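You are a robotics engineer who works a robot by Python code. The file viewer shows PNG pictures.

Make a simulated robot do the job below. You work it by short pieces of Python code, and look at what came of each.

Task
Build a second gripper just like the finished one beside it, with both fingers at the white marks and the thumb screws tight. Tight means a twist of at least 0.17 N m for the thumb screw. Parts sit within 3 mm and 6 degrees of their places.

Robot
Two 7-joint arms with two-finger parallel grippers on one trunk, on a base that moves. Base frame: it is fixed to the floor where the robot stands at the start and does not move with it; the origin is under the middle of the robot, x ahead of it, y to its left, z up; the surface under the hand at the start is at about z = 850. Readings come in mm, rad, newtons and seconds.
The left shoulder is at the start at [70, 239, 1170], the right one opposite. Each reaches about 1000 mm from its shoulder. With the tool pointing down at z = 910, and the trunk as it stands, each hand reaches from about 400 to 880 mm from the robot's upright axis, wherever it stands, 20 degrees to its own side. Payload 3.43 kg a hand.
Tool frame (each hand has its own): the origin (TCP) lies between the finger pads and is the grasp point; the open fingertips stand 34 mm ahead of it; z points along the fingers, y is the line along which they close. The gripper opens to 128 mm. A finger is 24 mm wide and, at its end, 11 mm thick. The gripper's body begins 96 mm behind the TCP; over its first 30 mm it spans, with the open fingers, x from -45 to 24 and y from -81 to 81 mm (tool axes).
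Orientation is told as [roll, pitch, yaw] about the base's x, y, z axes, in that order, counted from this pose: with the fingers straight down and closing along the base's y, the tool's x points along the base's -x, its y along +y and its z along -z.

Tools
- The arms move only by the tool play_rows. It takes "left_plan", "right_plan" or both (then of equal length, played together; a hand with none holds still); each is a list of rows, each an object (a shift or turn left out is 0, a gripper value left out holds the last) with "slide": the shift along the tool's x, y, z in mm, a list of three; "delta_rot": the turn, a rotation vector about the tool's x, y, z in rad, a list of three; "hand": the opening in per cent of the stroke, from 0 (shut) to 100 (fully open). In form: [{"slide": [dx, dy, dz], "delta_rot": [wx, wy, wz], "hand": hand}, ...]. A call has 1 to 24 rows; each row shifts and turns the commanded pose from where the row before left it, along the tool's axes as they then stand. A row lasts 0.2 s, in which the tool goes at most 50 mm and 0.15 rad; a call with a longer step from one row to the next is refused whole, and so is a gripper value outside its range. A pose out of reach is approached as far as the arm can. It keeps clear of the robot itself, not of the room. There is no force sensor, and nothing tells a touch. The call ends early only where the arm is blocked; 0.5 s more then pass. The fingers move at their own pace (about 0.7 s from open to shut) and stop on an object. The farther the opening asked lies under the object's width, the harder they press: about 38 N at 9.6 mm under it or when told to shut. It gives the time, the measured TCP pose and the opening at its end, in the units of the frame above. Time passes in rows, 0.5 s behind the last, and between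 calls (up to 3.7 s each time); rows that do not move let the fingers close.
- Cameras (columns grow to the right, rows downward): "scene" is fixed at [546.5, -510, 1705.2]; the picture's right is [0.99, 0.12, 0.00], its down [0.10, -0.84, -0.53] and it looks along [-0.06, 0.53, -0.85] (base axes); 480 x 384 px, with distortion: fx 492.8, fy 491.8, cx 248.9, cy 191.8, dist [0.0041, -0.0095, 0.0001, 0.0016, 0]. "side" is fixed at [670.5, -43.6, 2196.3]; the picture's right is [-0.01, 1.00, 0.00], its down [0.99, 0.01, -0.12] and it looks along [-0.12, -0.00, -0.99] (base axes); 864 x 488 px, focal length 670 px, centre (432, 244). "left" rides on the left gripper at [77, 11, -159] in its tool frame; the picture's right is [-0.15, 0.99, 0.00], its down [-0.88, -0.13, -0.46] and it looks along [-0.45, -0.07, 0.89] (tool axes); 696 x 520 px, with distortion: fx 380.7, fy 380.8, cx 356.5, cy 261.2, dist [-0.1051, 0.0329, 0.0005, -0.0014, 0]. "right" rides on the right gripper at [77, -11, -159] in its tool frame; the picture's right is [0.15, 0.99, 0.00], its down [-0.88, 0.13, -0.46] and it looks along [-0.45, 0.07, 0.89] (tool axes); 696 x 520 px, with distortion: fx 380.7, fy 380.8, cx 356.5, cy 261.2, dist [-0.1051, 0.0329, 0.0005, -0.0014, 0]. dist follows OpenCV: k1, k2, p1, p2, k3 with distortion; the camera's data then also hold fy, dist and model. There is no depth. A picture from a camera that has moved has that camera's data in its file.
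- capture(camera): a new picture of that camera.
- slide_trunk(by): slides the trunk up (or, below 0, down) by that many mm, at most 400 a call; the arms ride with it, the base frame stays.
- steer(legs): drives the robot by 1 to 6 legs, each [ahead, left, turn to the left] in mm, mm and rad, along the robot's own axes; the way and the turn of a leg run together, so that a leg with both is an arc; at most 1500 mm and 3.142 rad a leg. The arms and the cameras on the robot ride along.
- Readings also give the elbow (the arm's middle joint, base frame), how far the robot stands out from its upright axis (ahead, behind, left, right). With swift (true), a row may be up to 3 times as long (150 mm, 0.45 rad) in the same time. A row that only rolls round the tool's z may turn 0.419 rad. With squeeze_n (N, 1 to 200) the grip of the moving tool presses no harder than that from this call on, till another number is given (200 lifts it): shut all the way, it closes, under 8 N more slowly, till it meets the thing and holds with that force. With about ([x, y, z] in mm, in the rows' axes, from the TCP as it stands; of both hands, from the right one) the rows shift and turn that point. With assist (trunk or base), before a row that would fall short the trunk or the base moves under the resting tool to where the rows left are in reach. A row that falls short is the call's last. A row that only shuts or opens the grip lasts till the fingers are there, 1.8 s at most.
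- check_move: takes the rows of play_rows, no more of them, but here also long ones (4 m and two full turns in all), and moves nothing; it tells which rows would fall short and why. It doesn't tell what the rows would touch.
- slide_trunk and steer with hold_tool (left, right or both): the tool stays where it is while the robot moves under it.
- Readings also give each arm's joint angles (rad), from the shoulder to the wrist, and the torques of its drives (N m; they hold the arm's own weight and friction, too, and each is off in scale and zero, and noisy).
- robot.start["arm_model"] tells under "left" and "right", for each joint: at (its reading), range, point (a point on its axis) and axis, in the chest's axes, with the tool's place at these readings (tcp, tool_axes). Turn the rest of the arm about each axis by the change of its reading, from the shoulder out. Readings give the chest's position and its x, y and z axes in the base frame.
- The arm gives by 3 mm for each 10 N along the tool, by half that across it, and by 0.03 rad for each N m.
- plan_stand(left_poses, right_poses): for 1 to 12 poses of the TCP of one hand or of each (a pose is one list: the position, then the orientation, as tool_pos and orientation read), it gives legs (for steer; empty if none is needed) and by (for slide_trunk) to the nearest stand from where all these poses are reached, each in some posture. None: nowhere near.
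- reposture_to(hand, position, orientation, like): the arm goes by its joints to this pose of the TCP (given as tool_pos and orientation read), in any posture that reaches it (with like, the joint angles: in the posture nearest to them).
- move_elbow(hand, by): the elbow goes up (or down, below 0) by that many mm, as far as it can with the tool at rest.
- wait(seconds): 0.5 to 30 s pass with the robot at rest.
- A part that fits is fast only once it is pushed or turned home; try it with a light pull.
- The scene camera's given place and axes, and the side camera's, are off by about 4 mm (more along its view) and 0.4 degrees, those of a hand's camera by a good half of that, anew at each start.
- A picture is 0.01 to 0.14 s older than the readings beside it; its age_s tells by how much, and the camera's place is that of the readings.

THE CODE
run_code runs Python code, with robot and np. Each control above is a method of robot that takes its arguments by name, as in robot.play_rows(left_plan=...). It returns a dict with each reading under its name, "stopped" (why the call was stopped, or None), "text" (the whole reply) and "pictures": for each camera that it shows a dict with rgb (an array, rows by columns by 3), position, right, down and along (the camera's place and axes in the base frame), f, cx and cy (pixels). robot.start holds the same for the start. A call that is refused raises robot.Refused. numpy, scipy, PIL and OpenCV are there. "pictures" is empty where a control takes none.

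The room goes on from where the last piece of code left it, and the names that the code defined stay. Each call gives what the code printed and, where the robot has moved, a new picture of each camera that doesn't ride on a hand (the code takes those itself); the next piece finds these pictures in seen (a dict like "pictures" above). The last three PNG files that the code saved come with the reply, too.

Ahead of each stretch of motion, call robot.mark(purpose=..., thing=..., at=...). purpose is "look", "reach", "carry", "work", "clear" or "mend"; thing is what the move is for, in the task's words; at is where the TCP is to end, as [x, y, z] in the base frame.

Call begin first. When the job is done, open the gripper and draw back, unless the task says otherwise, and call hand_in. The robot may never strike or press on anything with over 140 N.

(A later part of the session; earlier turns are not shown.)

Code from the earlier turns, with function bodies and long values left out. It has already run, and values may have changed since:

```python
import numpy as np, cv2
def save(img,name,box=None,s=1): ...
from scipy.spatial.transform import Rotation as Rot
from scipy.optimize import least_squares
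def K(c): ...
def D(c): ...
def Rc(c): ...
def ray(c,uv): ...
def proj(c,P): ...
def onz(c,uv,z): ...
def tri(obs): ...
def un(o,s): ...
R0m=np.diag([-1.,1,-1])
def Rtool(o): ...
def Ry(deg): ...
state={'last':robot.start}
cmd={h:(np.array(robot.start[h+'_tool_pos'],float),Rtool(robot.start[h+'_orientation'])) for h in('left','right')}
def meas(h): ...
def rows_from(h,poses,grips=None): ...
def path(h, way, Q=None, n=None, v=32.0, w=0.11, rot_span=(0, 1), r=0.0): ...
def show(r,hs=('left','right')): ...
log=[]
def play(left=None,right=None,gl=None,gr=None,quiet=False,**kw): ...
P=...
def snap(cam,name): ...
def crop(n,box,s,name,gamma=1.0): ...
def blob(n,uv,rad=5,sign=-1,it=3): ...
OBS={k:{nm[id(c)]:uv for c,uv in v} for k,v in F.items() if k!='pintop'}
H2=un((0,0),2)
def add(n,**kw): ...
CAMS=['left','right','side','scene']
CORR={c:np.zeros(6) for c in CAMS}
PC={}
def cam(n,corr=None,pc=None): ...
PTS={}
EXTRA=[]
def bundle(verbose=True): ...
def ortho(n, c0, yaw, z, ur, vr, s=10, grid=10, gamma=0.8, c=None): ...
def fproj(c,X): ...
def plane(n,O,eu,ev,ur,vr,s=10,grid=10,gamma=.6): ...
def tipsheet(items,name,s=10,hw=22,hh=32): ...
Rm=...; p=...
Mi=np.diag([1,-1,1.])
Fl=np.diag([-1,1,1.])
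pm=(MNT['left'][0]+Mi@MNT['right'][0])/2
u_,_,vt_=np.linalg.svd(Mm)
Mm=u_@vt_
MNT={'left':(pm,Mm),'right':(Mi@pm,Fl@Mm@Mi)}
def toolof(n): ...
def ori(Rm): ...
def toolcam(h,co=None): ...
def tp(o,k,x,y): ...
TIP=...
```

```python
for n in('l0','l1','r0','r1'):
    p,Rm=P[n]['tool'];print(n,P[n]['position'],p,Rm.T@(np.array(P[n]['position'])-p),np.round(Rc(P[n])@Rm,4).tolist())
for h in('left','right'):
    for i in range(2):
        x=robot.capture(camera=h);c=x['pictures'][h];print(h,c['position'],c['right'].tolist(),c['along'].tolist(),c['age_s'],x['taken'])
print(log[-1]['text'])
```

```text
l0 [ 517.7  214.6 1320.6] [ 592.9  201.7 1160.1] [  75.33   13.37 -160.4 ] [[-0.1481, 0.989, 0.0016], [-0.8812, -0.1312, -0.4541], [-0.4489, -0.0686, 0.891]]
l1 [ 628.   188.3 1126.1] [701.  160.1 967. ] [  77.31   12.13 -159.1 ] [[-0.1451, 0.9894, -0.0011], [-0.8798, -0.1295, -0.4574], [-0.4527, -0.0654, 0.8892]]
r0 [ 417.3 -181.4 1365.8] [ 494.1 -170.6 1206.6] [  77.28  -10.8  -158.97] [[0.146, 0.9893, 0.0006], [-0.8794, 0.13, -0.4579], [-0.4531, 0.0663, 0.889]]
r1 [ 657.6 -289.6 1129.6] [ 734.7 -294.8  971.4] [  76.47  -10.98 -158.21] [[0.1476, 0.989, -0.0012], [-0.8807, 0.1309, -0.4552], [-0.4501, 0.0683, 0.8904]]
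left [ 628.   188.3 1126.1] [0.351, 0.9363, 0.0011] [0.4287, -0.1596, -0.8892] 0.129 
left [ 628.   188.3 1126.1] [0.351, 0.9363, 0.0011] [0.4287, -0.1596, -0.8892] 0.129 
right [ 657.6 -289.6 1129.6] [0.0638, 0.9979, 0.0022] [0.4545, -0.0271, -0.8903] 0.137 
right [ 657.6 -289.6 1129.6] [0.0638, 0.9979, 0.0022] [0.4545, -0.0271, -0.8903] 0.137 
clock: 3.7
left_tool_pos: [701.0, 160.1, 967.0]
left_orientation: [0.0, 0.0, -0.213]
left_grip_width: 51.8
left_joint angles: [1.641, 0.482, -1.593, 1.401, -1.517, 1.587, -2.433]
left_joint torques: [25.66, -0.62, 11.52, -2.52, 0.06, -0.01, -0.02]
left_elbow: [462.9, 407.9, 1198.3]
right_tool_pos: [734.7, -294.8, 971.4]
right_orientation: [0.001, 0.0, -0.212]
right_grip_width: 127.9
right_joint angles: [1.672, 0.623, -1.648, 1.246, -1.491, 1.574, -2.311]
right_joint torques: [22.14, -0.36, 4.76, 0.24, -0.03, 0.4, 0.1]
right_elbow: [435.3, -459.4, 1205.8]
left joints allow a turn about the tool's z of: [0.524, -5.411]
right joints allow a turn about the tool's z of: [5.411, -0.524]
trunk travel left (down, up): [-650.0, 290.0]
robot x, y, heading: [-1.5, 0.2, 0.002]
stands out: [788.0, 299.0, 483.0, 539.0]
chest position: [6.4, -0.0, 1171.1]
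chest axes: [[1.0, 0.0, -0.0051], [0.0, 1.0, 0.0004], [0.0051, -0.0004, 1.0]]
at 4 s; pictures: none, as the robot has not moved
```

```python
Ms=[Rc(P[n])@P[n]['tool'][1] for n in('l0','l1')]+[Fl@Rc(P[n])@P[n]['tool'][1]@Mi for n in('r0','r1')]
u_,_,vt_=np.linalg.svd(np.mean(Ms,0));Mm=u_@vt_;pm=np.array([77,11.,-159])
MNT={'left':(pm,Mm),'right':(Mi@pm,Fl@Mm@Mi)}
def fuse(n):
    c=P[n]
    if c.get('fused'): return
    p1,R1=c['tool'];p2,R2=toolof(n);pm,Mm=MNT[c['hand']]
    Rm=Rot.from_matrix([R1,R2]).mean().as_matrix()
    p=(p1+np.array(c['position'])-Rm@pm)/2;M=Mm@Rm.T
    c.update(tool=(p,Rm),position=p+Rm@pm,right=M[0],down=M[1],along=M[2],fused=True)
for n in('l0','l1','r0','r1'): fuse(n);print(n,P[n]['tool'][0],ori(P[n]['tool'][1]))
def snap(cm,name):
    c=robot.capture(camera=cm)['pictures'][cm];c=dict(c,hand=cm);P[name]=c
    if cm in('left','right'): c['tool']=meas(cm);c['cmd']=cmd[cm];c['w']=state['last'][cm+'_grip_width'];fuse(name)
    return c
def tipres(co,pc,pts):
    out=[]
    for h in TIP:
        X=np.array([a for a,_ in TIP[h]],float);X[:,0]*=11.7/12
        out.append((fproj(toolcam(h,co),X)-np.array([b for _,b in TIP[h]])).ravel()/.8)
    return np.concatenate(out)
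def level(co,pc,pts):
    z=np.array([pts[k][2] for k in('mkNL','mkNR','mkFL','mkFR','mmNL','mmNR','mmFL','mmFR','mcFR','mcNR','mcFL','cFL')])
    z2=np.array([pts[k][2] for k in('brdNR','brdFR','brdNL','brdFL')])
    return np.r_[(z-z.mean())/.15,(z2-z2.mean())/.5,(pts['postA'][2]-pts['postB'][2])/.2,(pts['mpostL'][2]-pts['mpostR'][2])/.2]
EXTRA[:]=[tipres,level]
def bundle(verbose=True):
    keys=[k for k in OBS if len(OBS[k])>=2]
    pn=sorted({n for k in keys for n in OBS[k] if P[n]['hand'] in('left','right')})
    x0=np.r_[np.concatenate([CORR[c] for c in CAMS]),np.concatenate([PC.get(n,np.zeros(6)) for n in pn]),np.concatenate([PTS[k] if k in PTS else tri([(cam(n),uv) for n,uv in OBS[k].items()])[0] for k in keys])]
    byn={}
    for i,k in enumerate(keys):
        for n,uv in OBS[k].items(): byn.setdefault(n,[]).append((i,uv))
    def unpack(x):
        return {c:x[6*i:6*i+6] for i,c in enumerate(CAMS)},{n:x[24+6*i:30+6*i] for i,n in enumerate(pn)},x[24+6*len(pn):].reshape(-1,3)
    def f(x):
        co,pc,X=unpack(x);res=[]
        for n,l in byn.items():
            res.append(((fproj(cam(n,co,pc),X[[i for i,_ in l]])-np.array([uv for _,uv in l]))/(.35 if P[n]['hand'] in('left','right') else .5)).ravel())
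        for c in CAMS: res.append(co[c]/(np.array([1.7,1.7,2.2,.2,.2,.2]) if c in('left','right') else np.array([3,3,6,.3,.3,.3])))
        for n in pn: res.append(pc[n]/np.array([.45,.45,.45,.08,.08,.08]))
        pts=dict(zip(keys,X))
        for e in EXTRA: res.append(np.atleast_1d(e(co,pc,pts)).ravel())
        return np.concatenate(res)
    s=least_squares(f,x0,loss='soft_l1',f_scale=2.,x_scale='jac',max_nfev=30)
    co,pc,X=unpack(s.x);CORR.update(co);PC.update(pc);PTS.update(dict(zip(keys,X)))
    for c in CAMS: print(c,CORR[c])
    if verbose:
        for n in pn: print(n,PC[n])
        for k in keys:
            if verbose is True or k in verbose: print(k,PTS[k],' '.join('%s:%.1f'%(n,np.linalg.norm(proj(cam(n),PTS[k])-OBS[k][n])) for n in OBS[k]))
bundle();print(tipres(CORR,PC,PTS)*.8)
save(ortho('l1',PTS['postB'],7,PTS['gear'][2],(-70,20),(-35,35),14),'a.png')
save(ortho('l0',PTS['postB'],7,PTS['gear'][2],(-70,20),(-35,35),14),'b.png')
```

```text
l0 [ 593.63  202.82 1160.75] [0.09 0.13 0.07]
l1 [701.05 160.75 967.08] [  0.03  -0.05 -12.16]
r0 [ 494.05 -170.54 1206.62] [-0.02  0.11 -0.02]
r1 [ 734.92 -294.79  970.99] [  0.08   0.03 -12.12]
left [ 2.77  0.41 -0.72  0.09 -0.1   0.14]
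right [ 1.72  2.    2.21  0.29  0.01 -0.07]
side [ 0.14 -1.29 -1.89 -0.01  0.12 -0.23]
scene [ 2.87  1.89  0.64  0.13 -0.46  0.01]
l0 [0.04 0.16 0.03 0.02 0.02 0.05]
l1 [-0.2  -0.16 -0.06 -0.01 -0.   -0.01]
r0 [ 0.18  0.   -0.1   0.04 -0.04  0.02]
r1 [-0.03  0.05  0.14 -0.01  0.04 -0.03]
holeN [591.19 -55.35 902.44] s0:0.1 c0:0.2 l0:0.0 r0:0.1
holeF [654.81 -69.49 902.38] s0:0.2 c0:0.5 l0:0.2 r0:0.2 l1:0.0
strN [ 684.55 -103.82  866.39] s0:0.0 c0:0.3 l0:0.2 r0:0.5 r1:0.1 l1:0.2
strM [ 713.87 -117.34  866.33] s0:0.3 c0:0.3 l0:0.1 r0:0.4 r1:0.1 l1:0.0
strF [ 743.49 -130.87  866.35] s0:0.2 c0:0.1 l0:0.2 r0:0.2 r1:0.1 l1:0.1
gear [705.98 159.07 868.27] s0:0.4 c0:0.1 l0:0.2 l1:0.2
scrA [ 531.69 -292.91  894.61] s0:0.0 c0:0.2 r0:0.1
scrB [ 543.28 -239.26  894.18] s0:0.1 c0:0.2 r0:0.1
mscrN [ 641.64 -255.67  929.51] s0:0.1 c0:0.2 r0:0.1
mscrF [ 705.9  -269.64  929.03] s0:0.2 c0:0.5 r0:0.5 l0:0.2 r1:0.1
mpin [ 674.37 -263.17  911.67] s0:0.3 c0:0.1 r0:0.3 l0:0.1 r1:0.1
mkNL [581.57 -98.45 903.33] s0:0.2 c0:0.6 l0:0.1 r0:0.3
mkNR [600.59 -12.06 903.37] s0:0.5 c0:0.5 l0:0.0 r0:0.6 l1:0.3
mkFL [ 645.27 -112.22  903.35] s0:0.9 c0:0.1 l0:0.3 r0:0.5 r1:0.1
mkFR [664.15 -25.73 903.33] s0:0.4 c0:0.2 l0:0.3 r0:0.2 l1:0.0
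brdNR [605.14 228.48 858.14] s0:0.5 c0:0.5 l0:0.2 l1:0.2
brdFR [828.81 179.82 858.37] s0:0.4 c0:0.3 l0:0.2
brdNL [ 486.55 -318.87  858.34] s0:0.6 c0:0.3 r0:0.2
mmNL [ 633.37 -299.15  903.33] r1:0.0 r0:0.1 c0:0.4 s0:0.2
mmNR [ 652.03 -212.95  903.32] r1:0.1 r0:0.1 c0:0.3 s0:0.3 l0:0.6
mmFL [ 696.54 -313.01  903.33] r1:0.2 c0:0.6 s0:0.5
mmFR [ 715.14 -226.84  903.34] r1:0.1 c0:0.3 s0:0.4
brdFL [ 709.68 -367.94  858.31] r1:0.1 s0:0.6
mpostL [ 664.72 -306.44  944.61] r1:0.2 r0:0.4 c0:0.4 s0:0.8
mpostR [ 684.1  -219.29  944.56] r1:0.2 r0:0.7 c0:0.8 s0:0.9 l0:0.3
mcFR [ 727.06 -207.31  903.31] r1:0.2 r0:0.5
mcNR [ 649.47 -190.45  903.3 ] r1:0.1 r0:0.6
mcFL [ 699.13 -335.39  903.31] r1:0.2 r0:0.5
cFL [ 647.51 -134.27  903.37] r1:0.1 r0:0.5
postA [654.58  61.03 910.62] s0:0.8 l0:0.1 c0:0.6 l1:0.1
postB [767.71 159.28 910.61] s0:0.4 l0:0.1 c0:0.2 l1:0.1
[-0.19 -0.04  0.09 -0.03  0.38  0.28 -0.01  0.06  0.27 -0.12  0.28 -0.15 -0.27  0.03  0.49 -0.63 -0.22  0.83  0.19 -0.33 -0.28  0.31  0.26 -0.41
 -0.22  0.5  -0.15 -0.11 -0.17  0.09]
at 4 s; pictures: a.png, b.png
```

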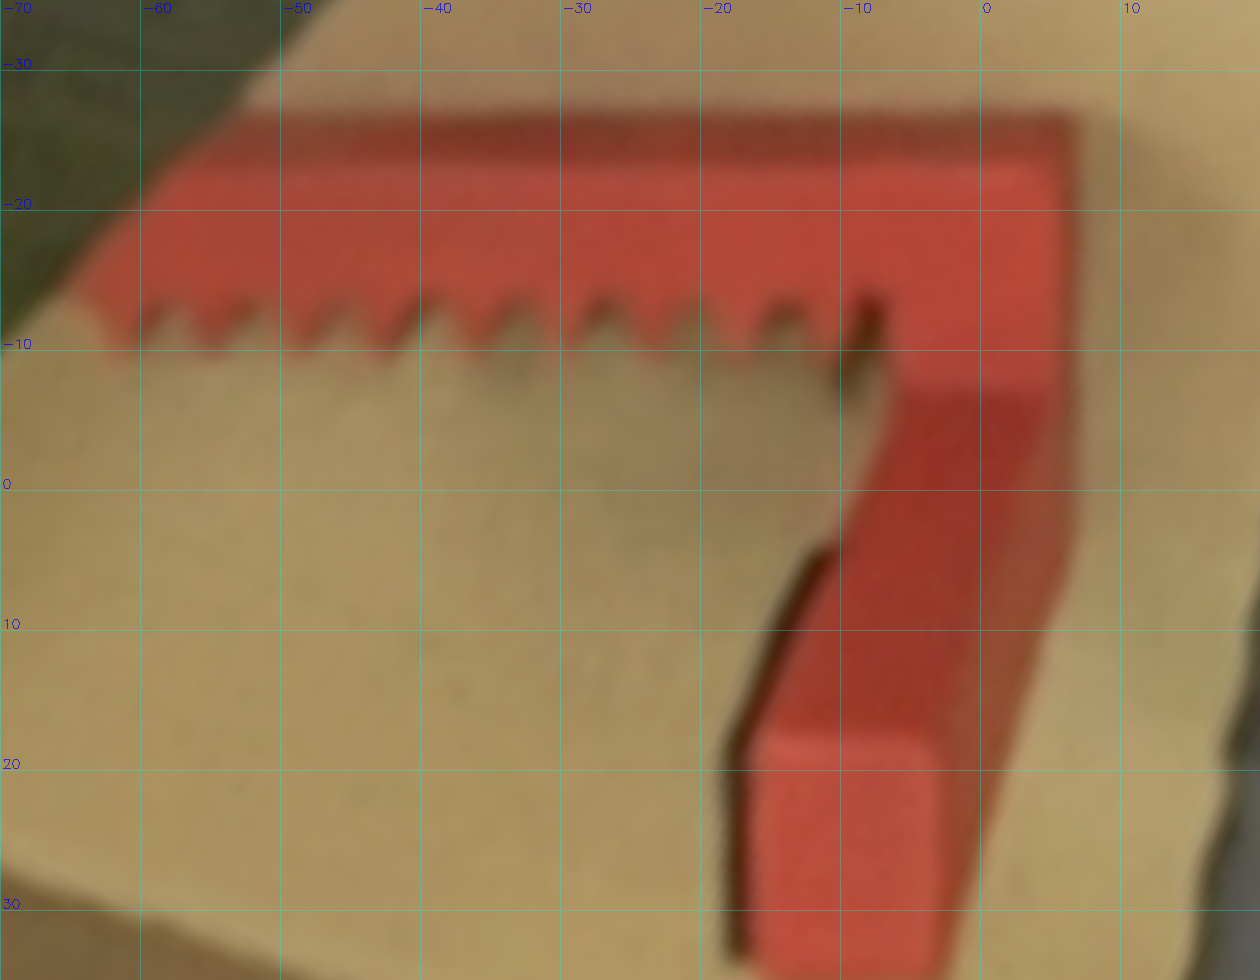

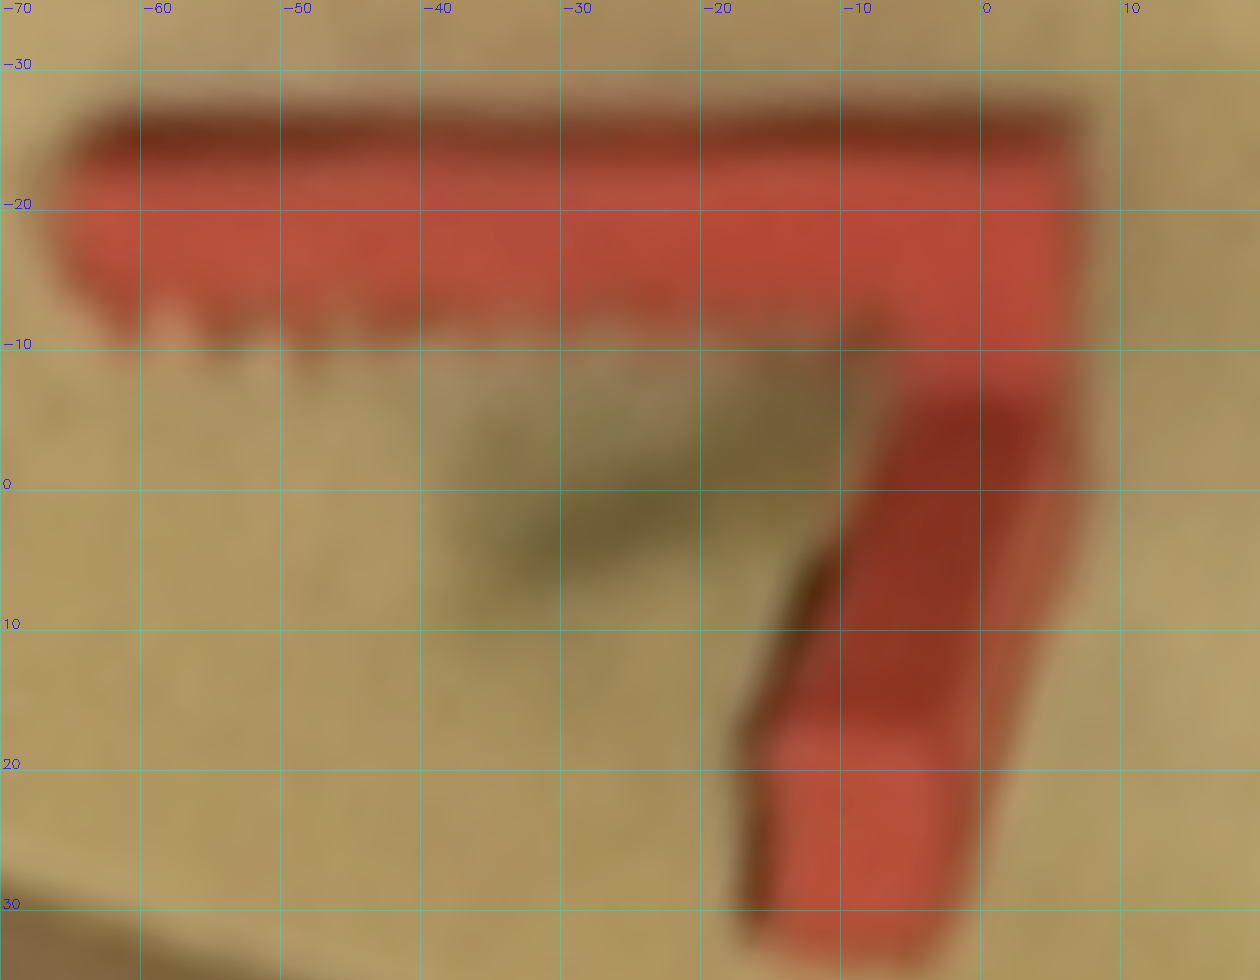

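```python
cmd['left']=(np.array([701.2,160.5,966.6]),Ry(-12.13));cmd['right']=(np.array([734.9,-294.9,970.6]),Ry(-12.1))
robot.mark(purpose='reach',thing='first finger (rack)',at=[768.4,158.2,919])
pl=path('left',[[768.4,158.2,960],[768.4,158.2,919]],Ry(7),n=7,r=22,rot_span=(0,.65))
for q,Q in pl: print(q,ori(Q)[2])
r=play(pl,gl=42)
snap('left','l2');save(P['l2']['rgb'],'l.png',None,2)
```

```text
[711.17 160.16 965.62] -9.21266427450101
[725.55 159.67 964.21] -5.008268670105408
[742.56 159.08 962.54] -0.031637138371836605
[759.69 158.5  957.84] 5.202406369141056
[767.97 158.21 943.46] 7.0
[768.4  158.2  929.03] 7.0
[768.4 158.2 919. ] 7.0
left t 5.6 pos [770.1 155.4 919.1] ori [ 0.   -0.17  7.05] w 41.7 err [ 1.7 -2.8  0.1] rerr [ 0.02 -0.17  0.05] 
  q [ 1.57  0.33 -1.61  1.04 -1.55  1.53 -2.32] tau [27.54 -0.3  10.54 -1.82 -0.1  -0.13  0.06]
at 6 s; pictures: scene, side, l.png
```

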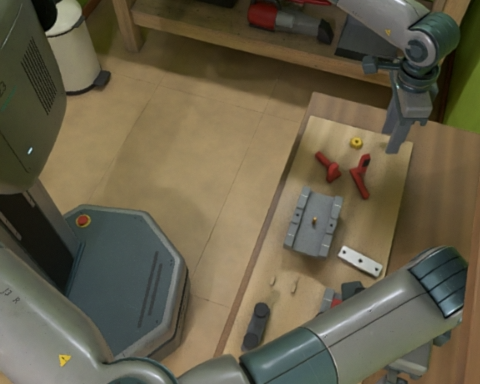

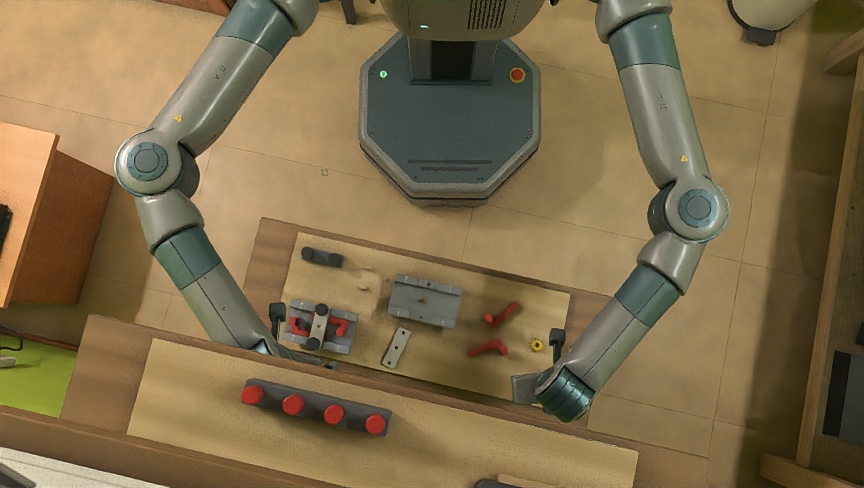

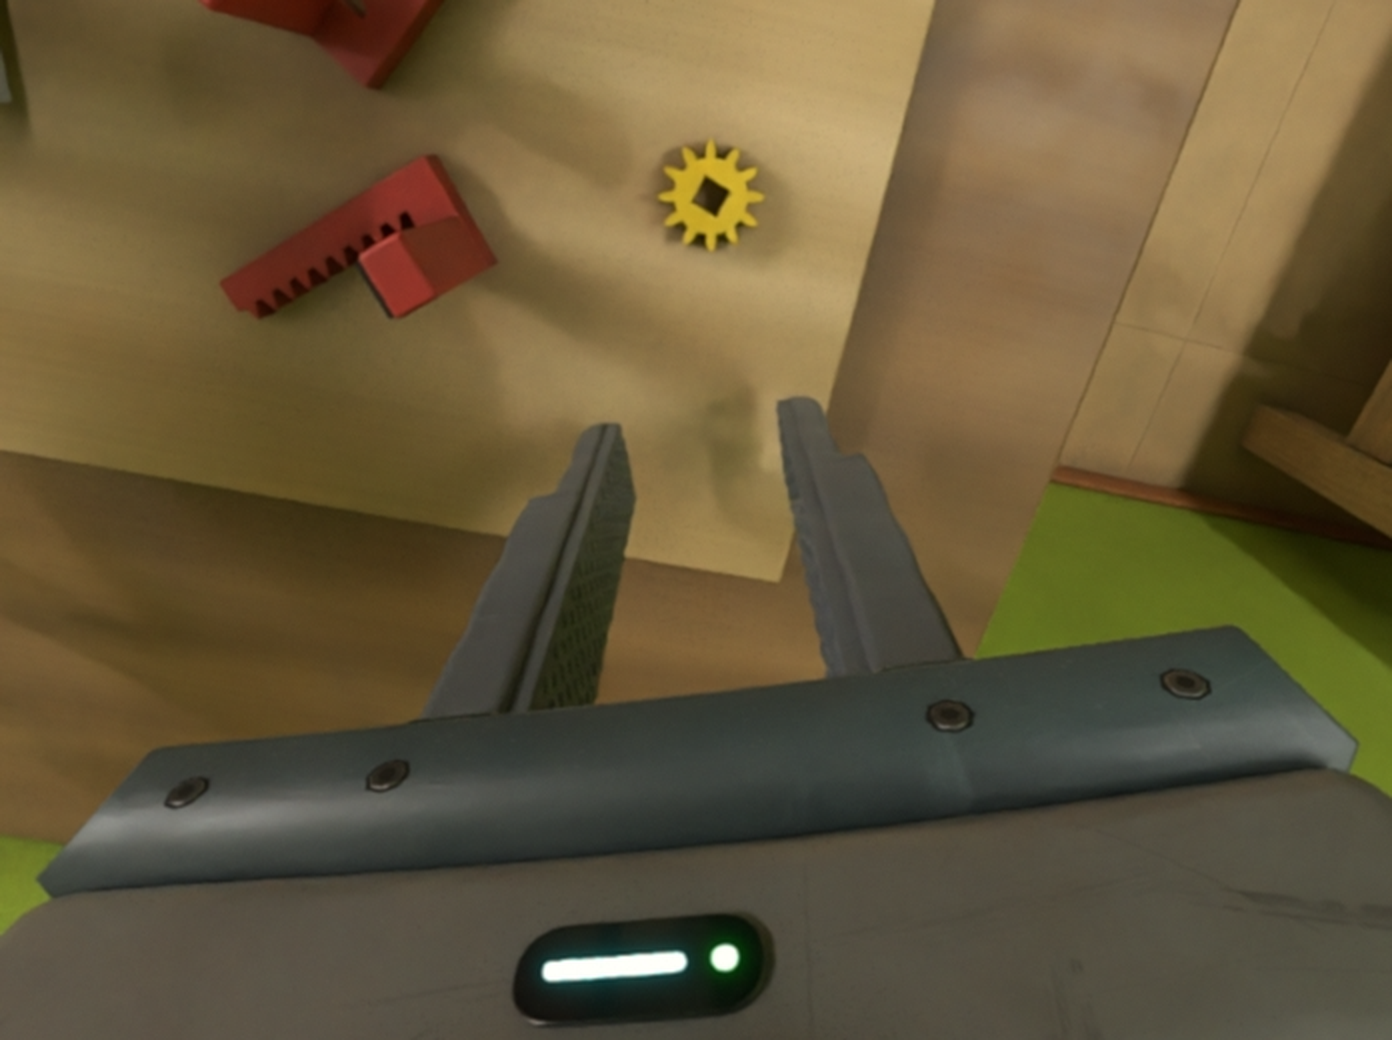

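```python
print(log[-1]['text']);print(P['l2']['tool'][0],ori(P['l2']['tool'][1]),P['l2']['age_s'])
P['s2']=dict(seen['side'],hand='side');P['c2']=dict(seen['scene'],hand='scene')
a=P['s1']['rgb'][220:420,260:600];b=P['s2']['rgb'][220:420,260:600]
save(np.vstack([a,b]),'a.png',None,3.5)
crop('l2',(90,0,400,180),5,'b.png')
print(onz(cam('l2'),H2(711,196),868.3))
```

```text
clock: 5.6
left_tool_pos: [770.1, 155.4, 919.1]
left_orientation: [0.0, -0.003, 0.123]
left_grip_width: 41.7
left_joint angles: [1.573, 0.333, -1.613, 1.037, -1.553, 1.531, -2.318]
left_joint torques: [27.54, -0.3, 10.54, -1.82, -0.1, -0.13, 0.06]
left_elbow: [484.9, 346.9, 1171.0]
right_tool_pos: [734.5, -294.9, 971.6]
right_orientation: [0.001, 0.0, -0.212]
right_grip_width: 127.9
right_joint angles: [1.672, 0.625, -1.648, 1.248, -1.491, 1.574, -2.309]
right_joint torques: [21.74, -0.91, 4.43, -0.36, -0.06, 0.27, 0.1]
right_elbow: [434.5, -464.7, 1204.5]
left joints allow a turn about the tool's z of: [0.524, -5.236]
trunk travel left (down, up): [-650.0, 290.0]
robot x, y, heading: [-1.5, 0.2, 0.002]
stands out: [824.0, 299.0, 424.0, 540.0]
chest position: [6.6, -0.1, 1171.1]
chest axes: [[1.0, 0.0, -0.0053], [0.0, 1.0, 0.0005], [0.0053, -0.0005, 1.0]]
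[770.64 156.36 919.05] [ 0.   -0.08  7.02] 0.125
[706.23 159.79 868.3 ]
at 6 s; pictures: a.png, b.png
```

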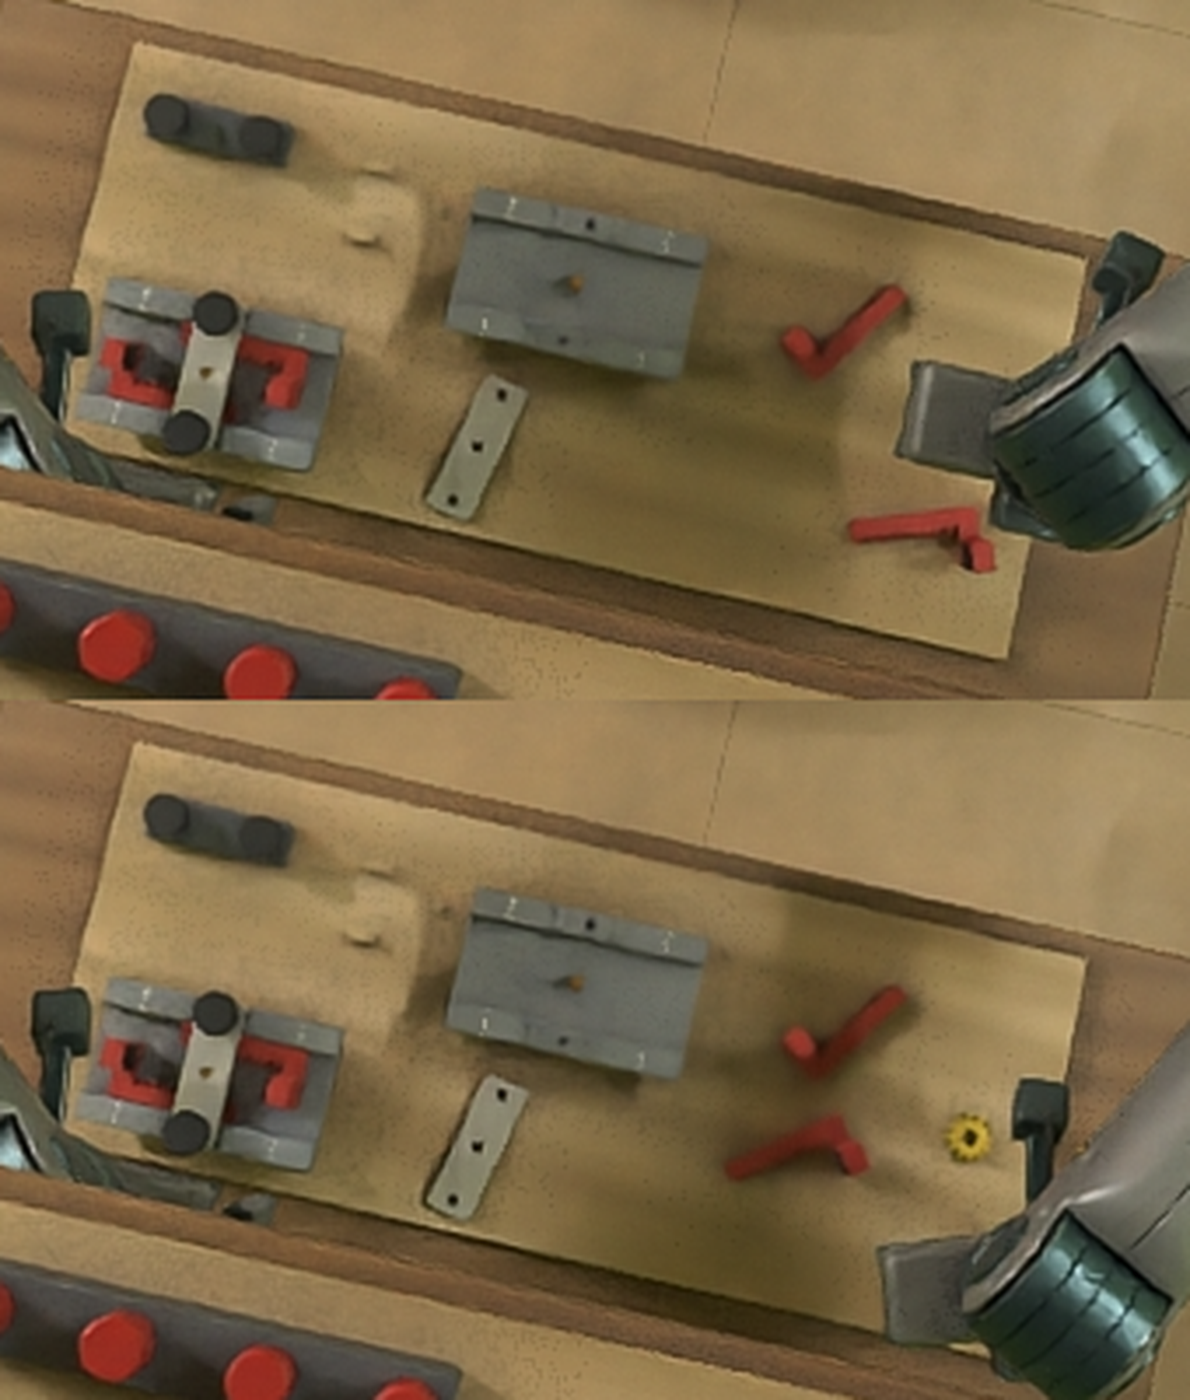

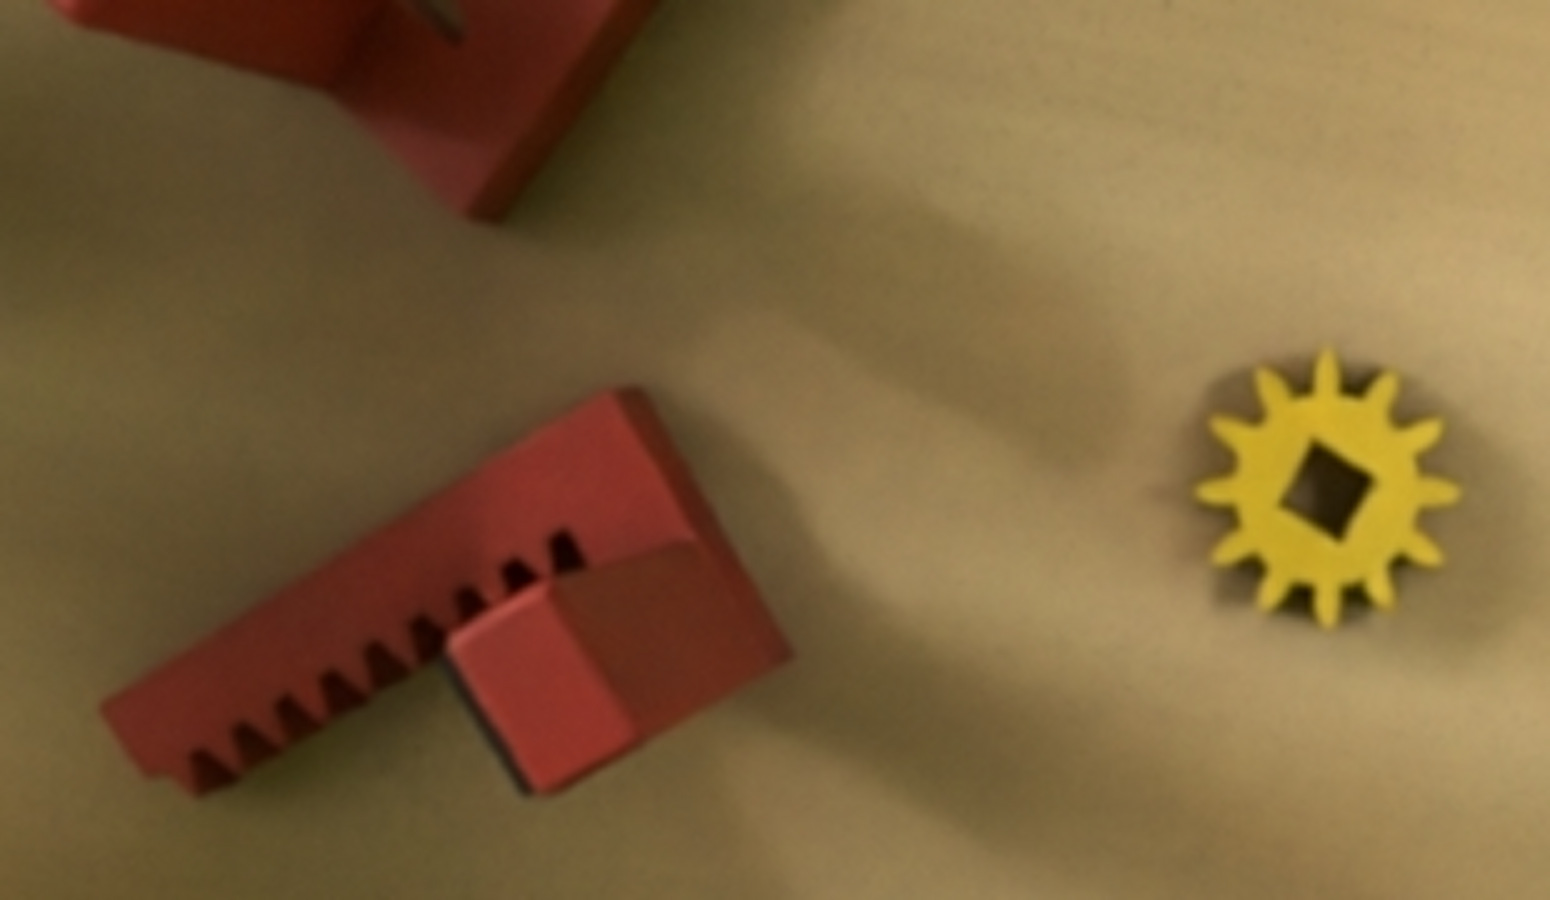

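```python
def frame(o,yaw,tilt=(0,0)):
    a=np.radians(yaw);M=np.array([[-np.sin(a),np.cos(a),0],[np.cos(a),np.sin(a),0],[0,0,1.]]).T  # columns u,v,z
    return np.array(o,float),Rot.from_rotvec(np.radians(tilt[0])*M[:,0]+np.radians(tilt[1])*M[:,1]).as_matrix()@M
def W(fr,X): return fr[0]+np.array(X,float)@fr[1].T
ZB=858.3
def rackwire():
    top=[(6,-8),(6,-24),(-64.7,-24),(-64.7,-14.3)]
    for k in range(8,-1,-1):
        c=-10-6.283*k;top+=[(c-2.0,-14.3),(c-.5,-10.1),(c+.5,-10.1),(c+2.0,-14.3)]
    top+=[(-6,-14.3),(-6,-8)]
    Ls=[[(u,v,10) for u,v in top],[(6,8,0),(6,-24,0),(-64.7,-24,0),(-64.7,-14.3,0)],[(6,8,52.3),(6,-8,52.3),(-6,-8,52.3),(-6,8,52.3),(6,8,52.3)]]
    for u,v,z in((6,8,0),(6,-8,10),(-6,-8,10),(-6,8,0)): Ls.append([(u,v,z),(u,v,52.3)])
    return Ls
def draw(n,items,box,s,name=None,gamma=.8):
    im=cv2.resize(P[n]['rgb'][box[1]:box[3],box[0]:box[2]],None,fx=s,fy=s,interpolation=cv2.INTER_CUBIC);im=((im/255.)**gamma*255).astype(np.uint8)
    for fr,Ls,col in items:
        for l in Ls:
            uv=(fproj(cam(n),W(fr,l))-np.array(box[:2])+.5)*s-.5
            cv2.polylines(im,[np.round(uv*16).astype(np.int32)],False,col,1,cv2.LINE_AA,4)
    if name: save(im,name)
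    return im
def fitpts(obs,x0,z):
    def f(x):
        fr=frame([x[0],x[1],z],x[2]);return np.concatenate([(fproj(cam(n),W(fr,X))[0]-np.array(uv)) for n,X,uv in obs])
    s=least_squares(f,x0);print('fit',s.x,'res',s.fun);return s.x
E=un((90,0),5)
add('l2',gear=E(1327,491),brdFR=H2(779,582));bundle(['gear','brdFR'])
xB=fitpts([('l2',(6,-24,10),E(615,388)),('l2',(-64.7,-24,10),E(98,708)),('l2',(6,-8,52.3),E(548,583)),('l2',(-6,-8,52.3),E(446,640)),('l2',(-6,8,52.3),E(538,798)),('l2',(6,8,52.3),E(640,738)),('l2',(6,8,0),E(796,656))],[715,90,25],ZB)
frB=frame([xB[0],xB[1],ZB],xB[2])
draw('l2',[(frB,rackwire(),(0,255,255))],(100,60,270,175),8,'a.png')
draw('s2',[(frB,rackwire(),(0,255,255))],(455,290,530,370),10,'b.png');
```

```text
left [ 2.7   0.33 -0.77  0.11 -0.12  0.14]
right [ 1.72  1.96  2.21  0.31  0.01 -0.08]
side [ 0.15 -1.29 -2.19 -0.01  0.11 -0.23]
scene [ 2.8   2.01  0.45  0.11 -0.47  0.  ]
l0 [0.09 0.16 0.01 0.03 0.02 0.03]
l1 [-0.07 -0.11 -0.09 -0.   -0.01 -0.02]
l2 [-0.19 -0.14  0.02 -0.02  0.01  0.02]
r0 [ 0.19  0.   -0.11  0.04 -0.05  0.02]
r1 [-0.01  0.1   0.16 -0.    0.04 -0.03]
gear [706.01 159.34 868.61] s0:0.5 c0:0.1 l0:0.3 l1:0.1 l2:0.1
brdFR [829.18 179.78 858.55] s0:0.5 c0:0.3 l0:0.1 l2:0.1
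fit [717.48  90.9   24.52] res [-0.65 -0.48  0.03 -0.62 -0.36 -1.51 -2.22  0.32  0.46  1.43  1.98  1.15  0.84 -0.28]
at 6 s; pictures: a.png, b.png
```

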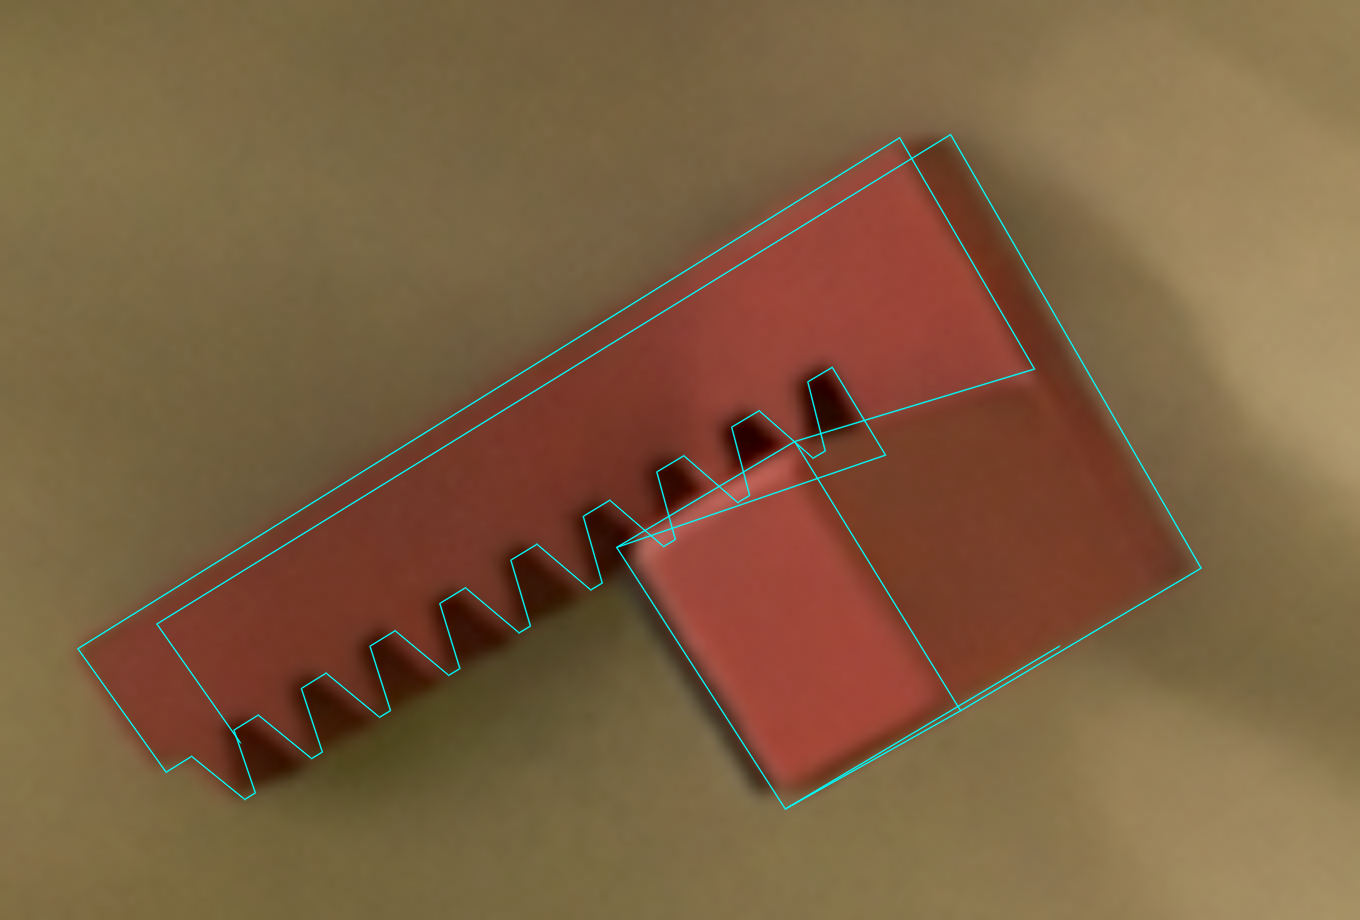

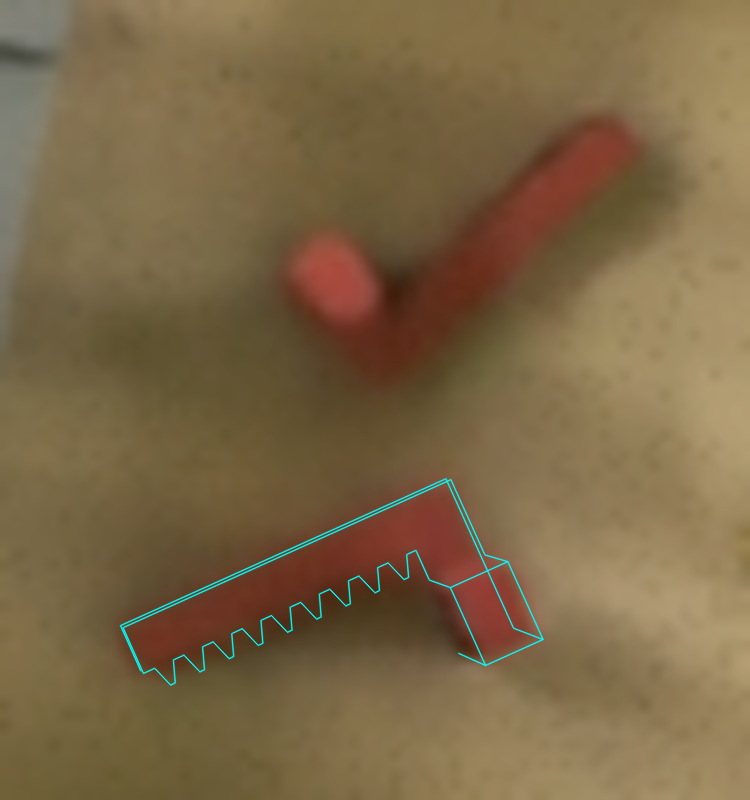

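```python
robot.mark(purpose='mend',thing='first finger (rack), at its new place',at=[717.8,90.2,919])
g=np.array([717.0,90.8,919])
pl=path('left',[[762,150,962],[g[0],g[1],962],g],Ry(24.5),n=10,r=24,rot_span=(.05,.7))
for q,Q in pl: print(q,ori(Q)[2])
r=play(pl)
snap('left','l3');save(P['l3']['rgb'],'l.png',None,2);print(P['l3']['tool'][0])
```

```text
[767.05 156.47 928.07] 7.376923076923075
[765.14 154.02 940.52] 9.746153846153845
[760.68 148.23 953.94] 12.599999999999998
[751.52 136.2  961.44] 15.77692307692308
[740.59 121.83 962.  ] 19.115384615384613
[729.65 107.44 961.85] 22.453846153846154
[720.3   95.14 955.36] 24.5
[717.09  90.92 941.16] 24.5
[717.    90.8  928.33] 24.5
[717.   90.8 919. ] 24.5
left t 8.0 pos [718.5  88.4 919. ] ori [-0.06  0.29 24.47] w 41.7 err [ 1.5 -2.4 -0. ] rerr [-0.17  0.24 -0.03] 
  q [ 1.59  0.32 -1.64  1.26 -1.53  1.51 -1.77] tau [26.26 -0.67 11.47 -1.55 -0.06 -0.18  0.06]
[717.88  88.54 918.59]
at 8 s; pictures: scene, side, l.png
```

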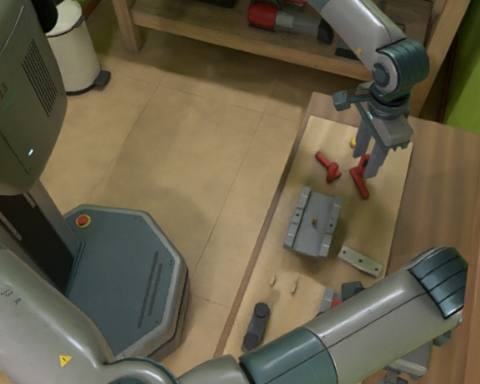

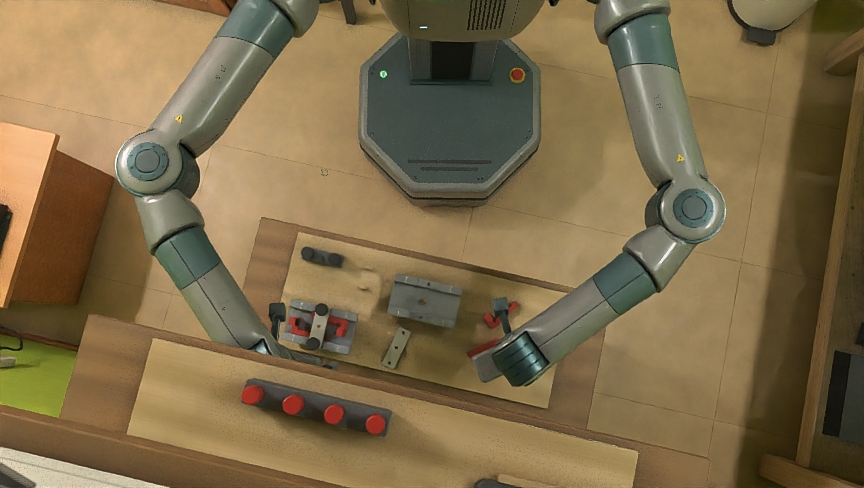

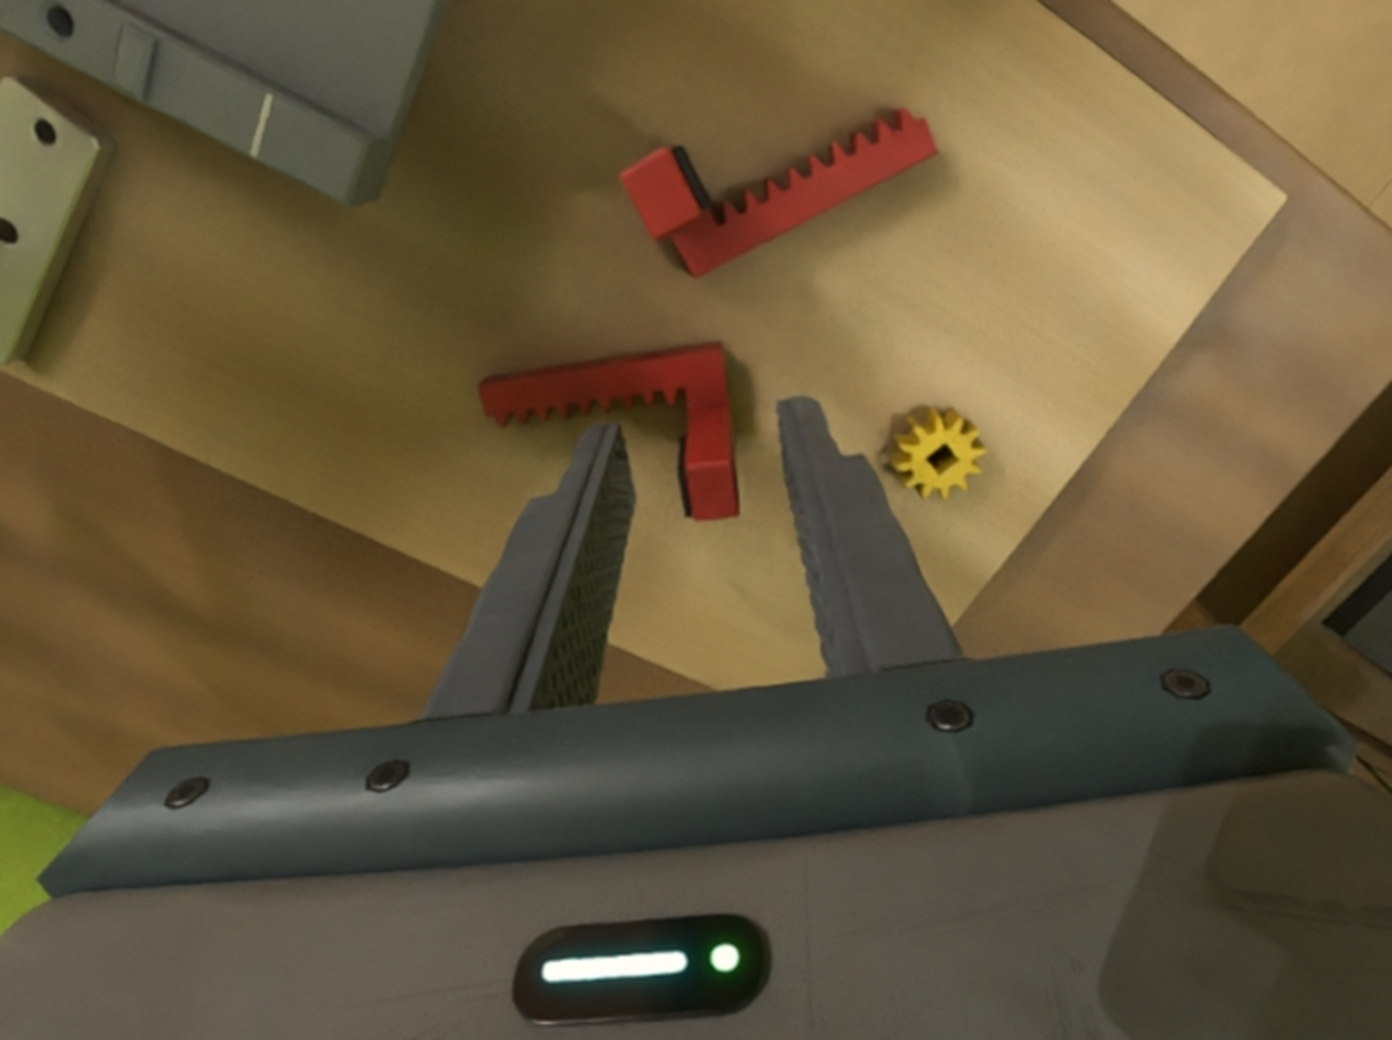

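```python
add('l3',holeF=blob('l3',H2(60,19),9),mkFR=H2(261.5,125.5),strN=blob('l3',H2(44,131),8),gear=H2(941,458),brdNR=H2(1288,196),postA=H2(663,191))
bundle(['gear','holeF','mkFR','strN','postA','brdNR'])
xA=[654.6,61.0,224]
frA=frame([xA[0],xA[1],ZB],xA[2])
draw('l3',[(frB,rackwire(),(0,255,255)),(frA,rackwire(),(0,255,255))],(225,40,505,275),5.5,'a.png');
crop('l3',(0,0,230,190),6,'b.png')
```

```text
left [ 2.36  0.58 -1.06  0.06 -0.2   0.12]
right [ 1.79  1.98  2.37  0.3   0.03 -0.07]
side [ 0.22 -1.42 -2.63 -0.    0.11 -0.22]
scene [ 2.59  1.93  0.08  0.13 -0.48  0.02]
l0 [0.06 0.16 0.01 0.04 0.03 0.05]
l1 [-0.06 -0.3   0.13  0.01 -0.04 -0.02]
l2 [-0.09 -0.09  0.14 -0.02  0.    0.02]
l3 [-0.08  0.16 -0.56 -0.03  0.02 -0.02]
r0 [ 0.22 -0.03 -0.09  0.03 -0.06  0.02]
r1 [-0.03  0.07  0.28 -0.    0.05 -0.03]
holeF [654.94 -69.16 901.72] s0:0.1 c0:0.5 l0:0.1 r0:0.4 l1:0.2 l3:0.2
strN [ 684.88 -103.56  865.62] s0:0.1 c0:0.3 l0:0.1 r0:0.6 r1:0.1 l1:0.3 l3:0.2
gear [706.14 159.47 867.56] s0:0.3 c0:0.2 l0:0.4 l1:0.1 l2:0.1 l3:0.1
mkFR [664.32 -25.78 902.76] s0:0.4 c0:0.2 l0:0.3 r0:0.4 l1:0.3 l3:0.2
brdNR [605.13 229.   857.52] s0:0.4 c0:0.5 l0:0.2 l1:0.1 l3:0.1
postA [654.45  61.61 910.82] s0:0.9 l0:0.3 c0:0.2 l1:0.3 l3:0.2
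at 8 s; pictures: a.png, b.png
```

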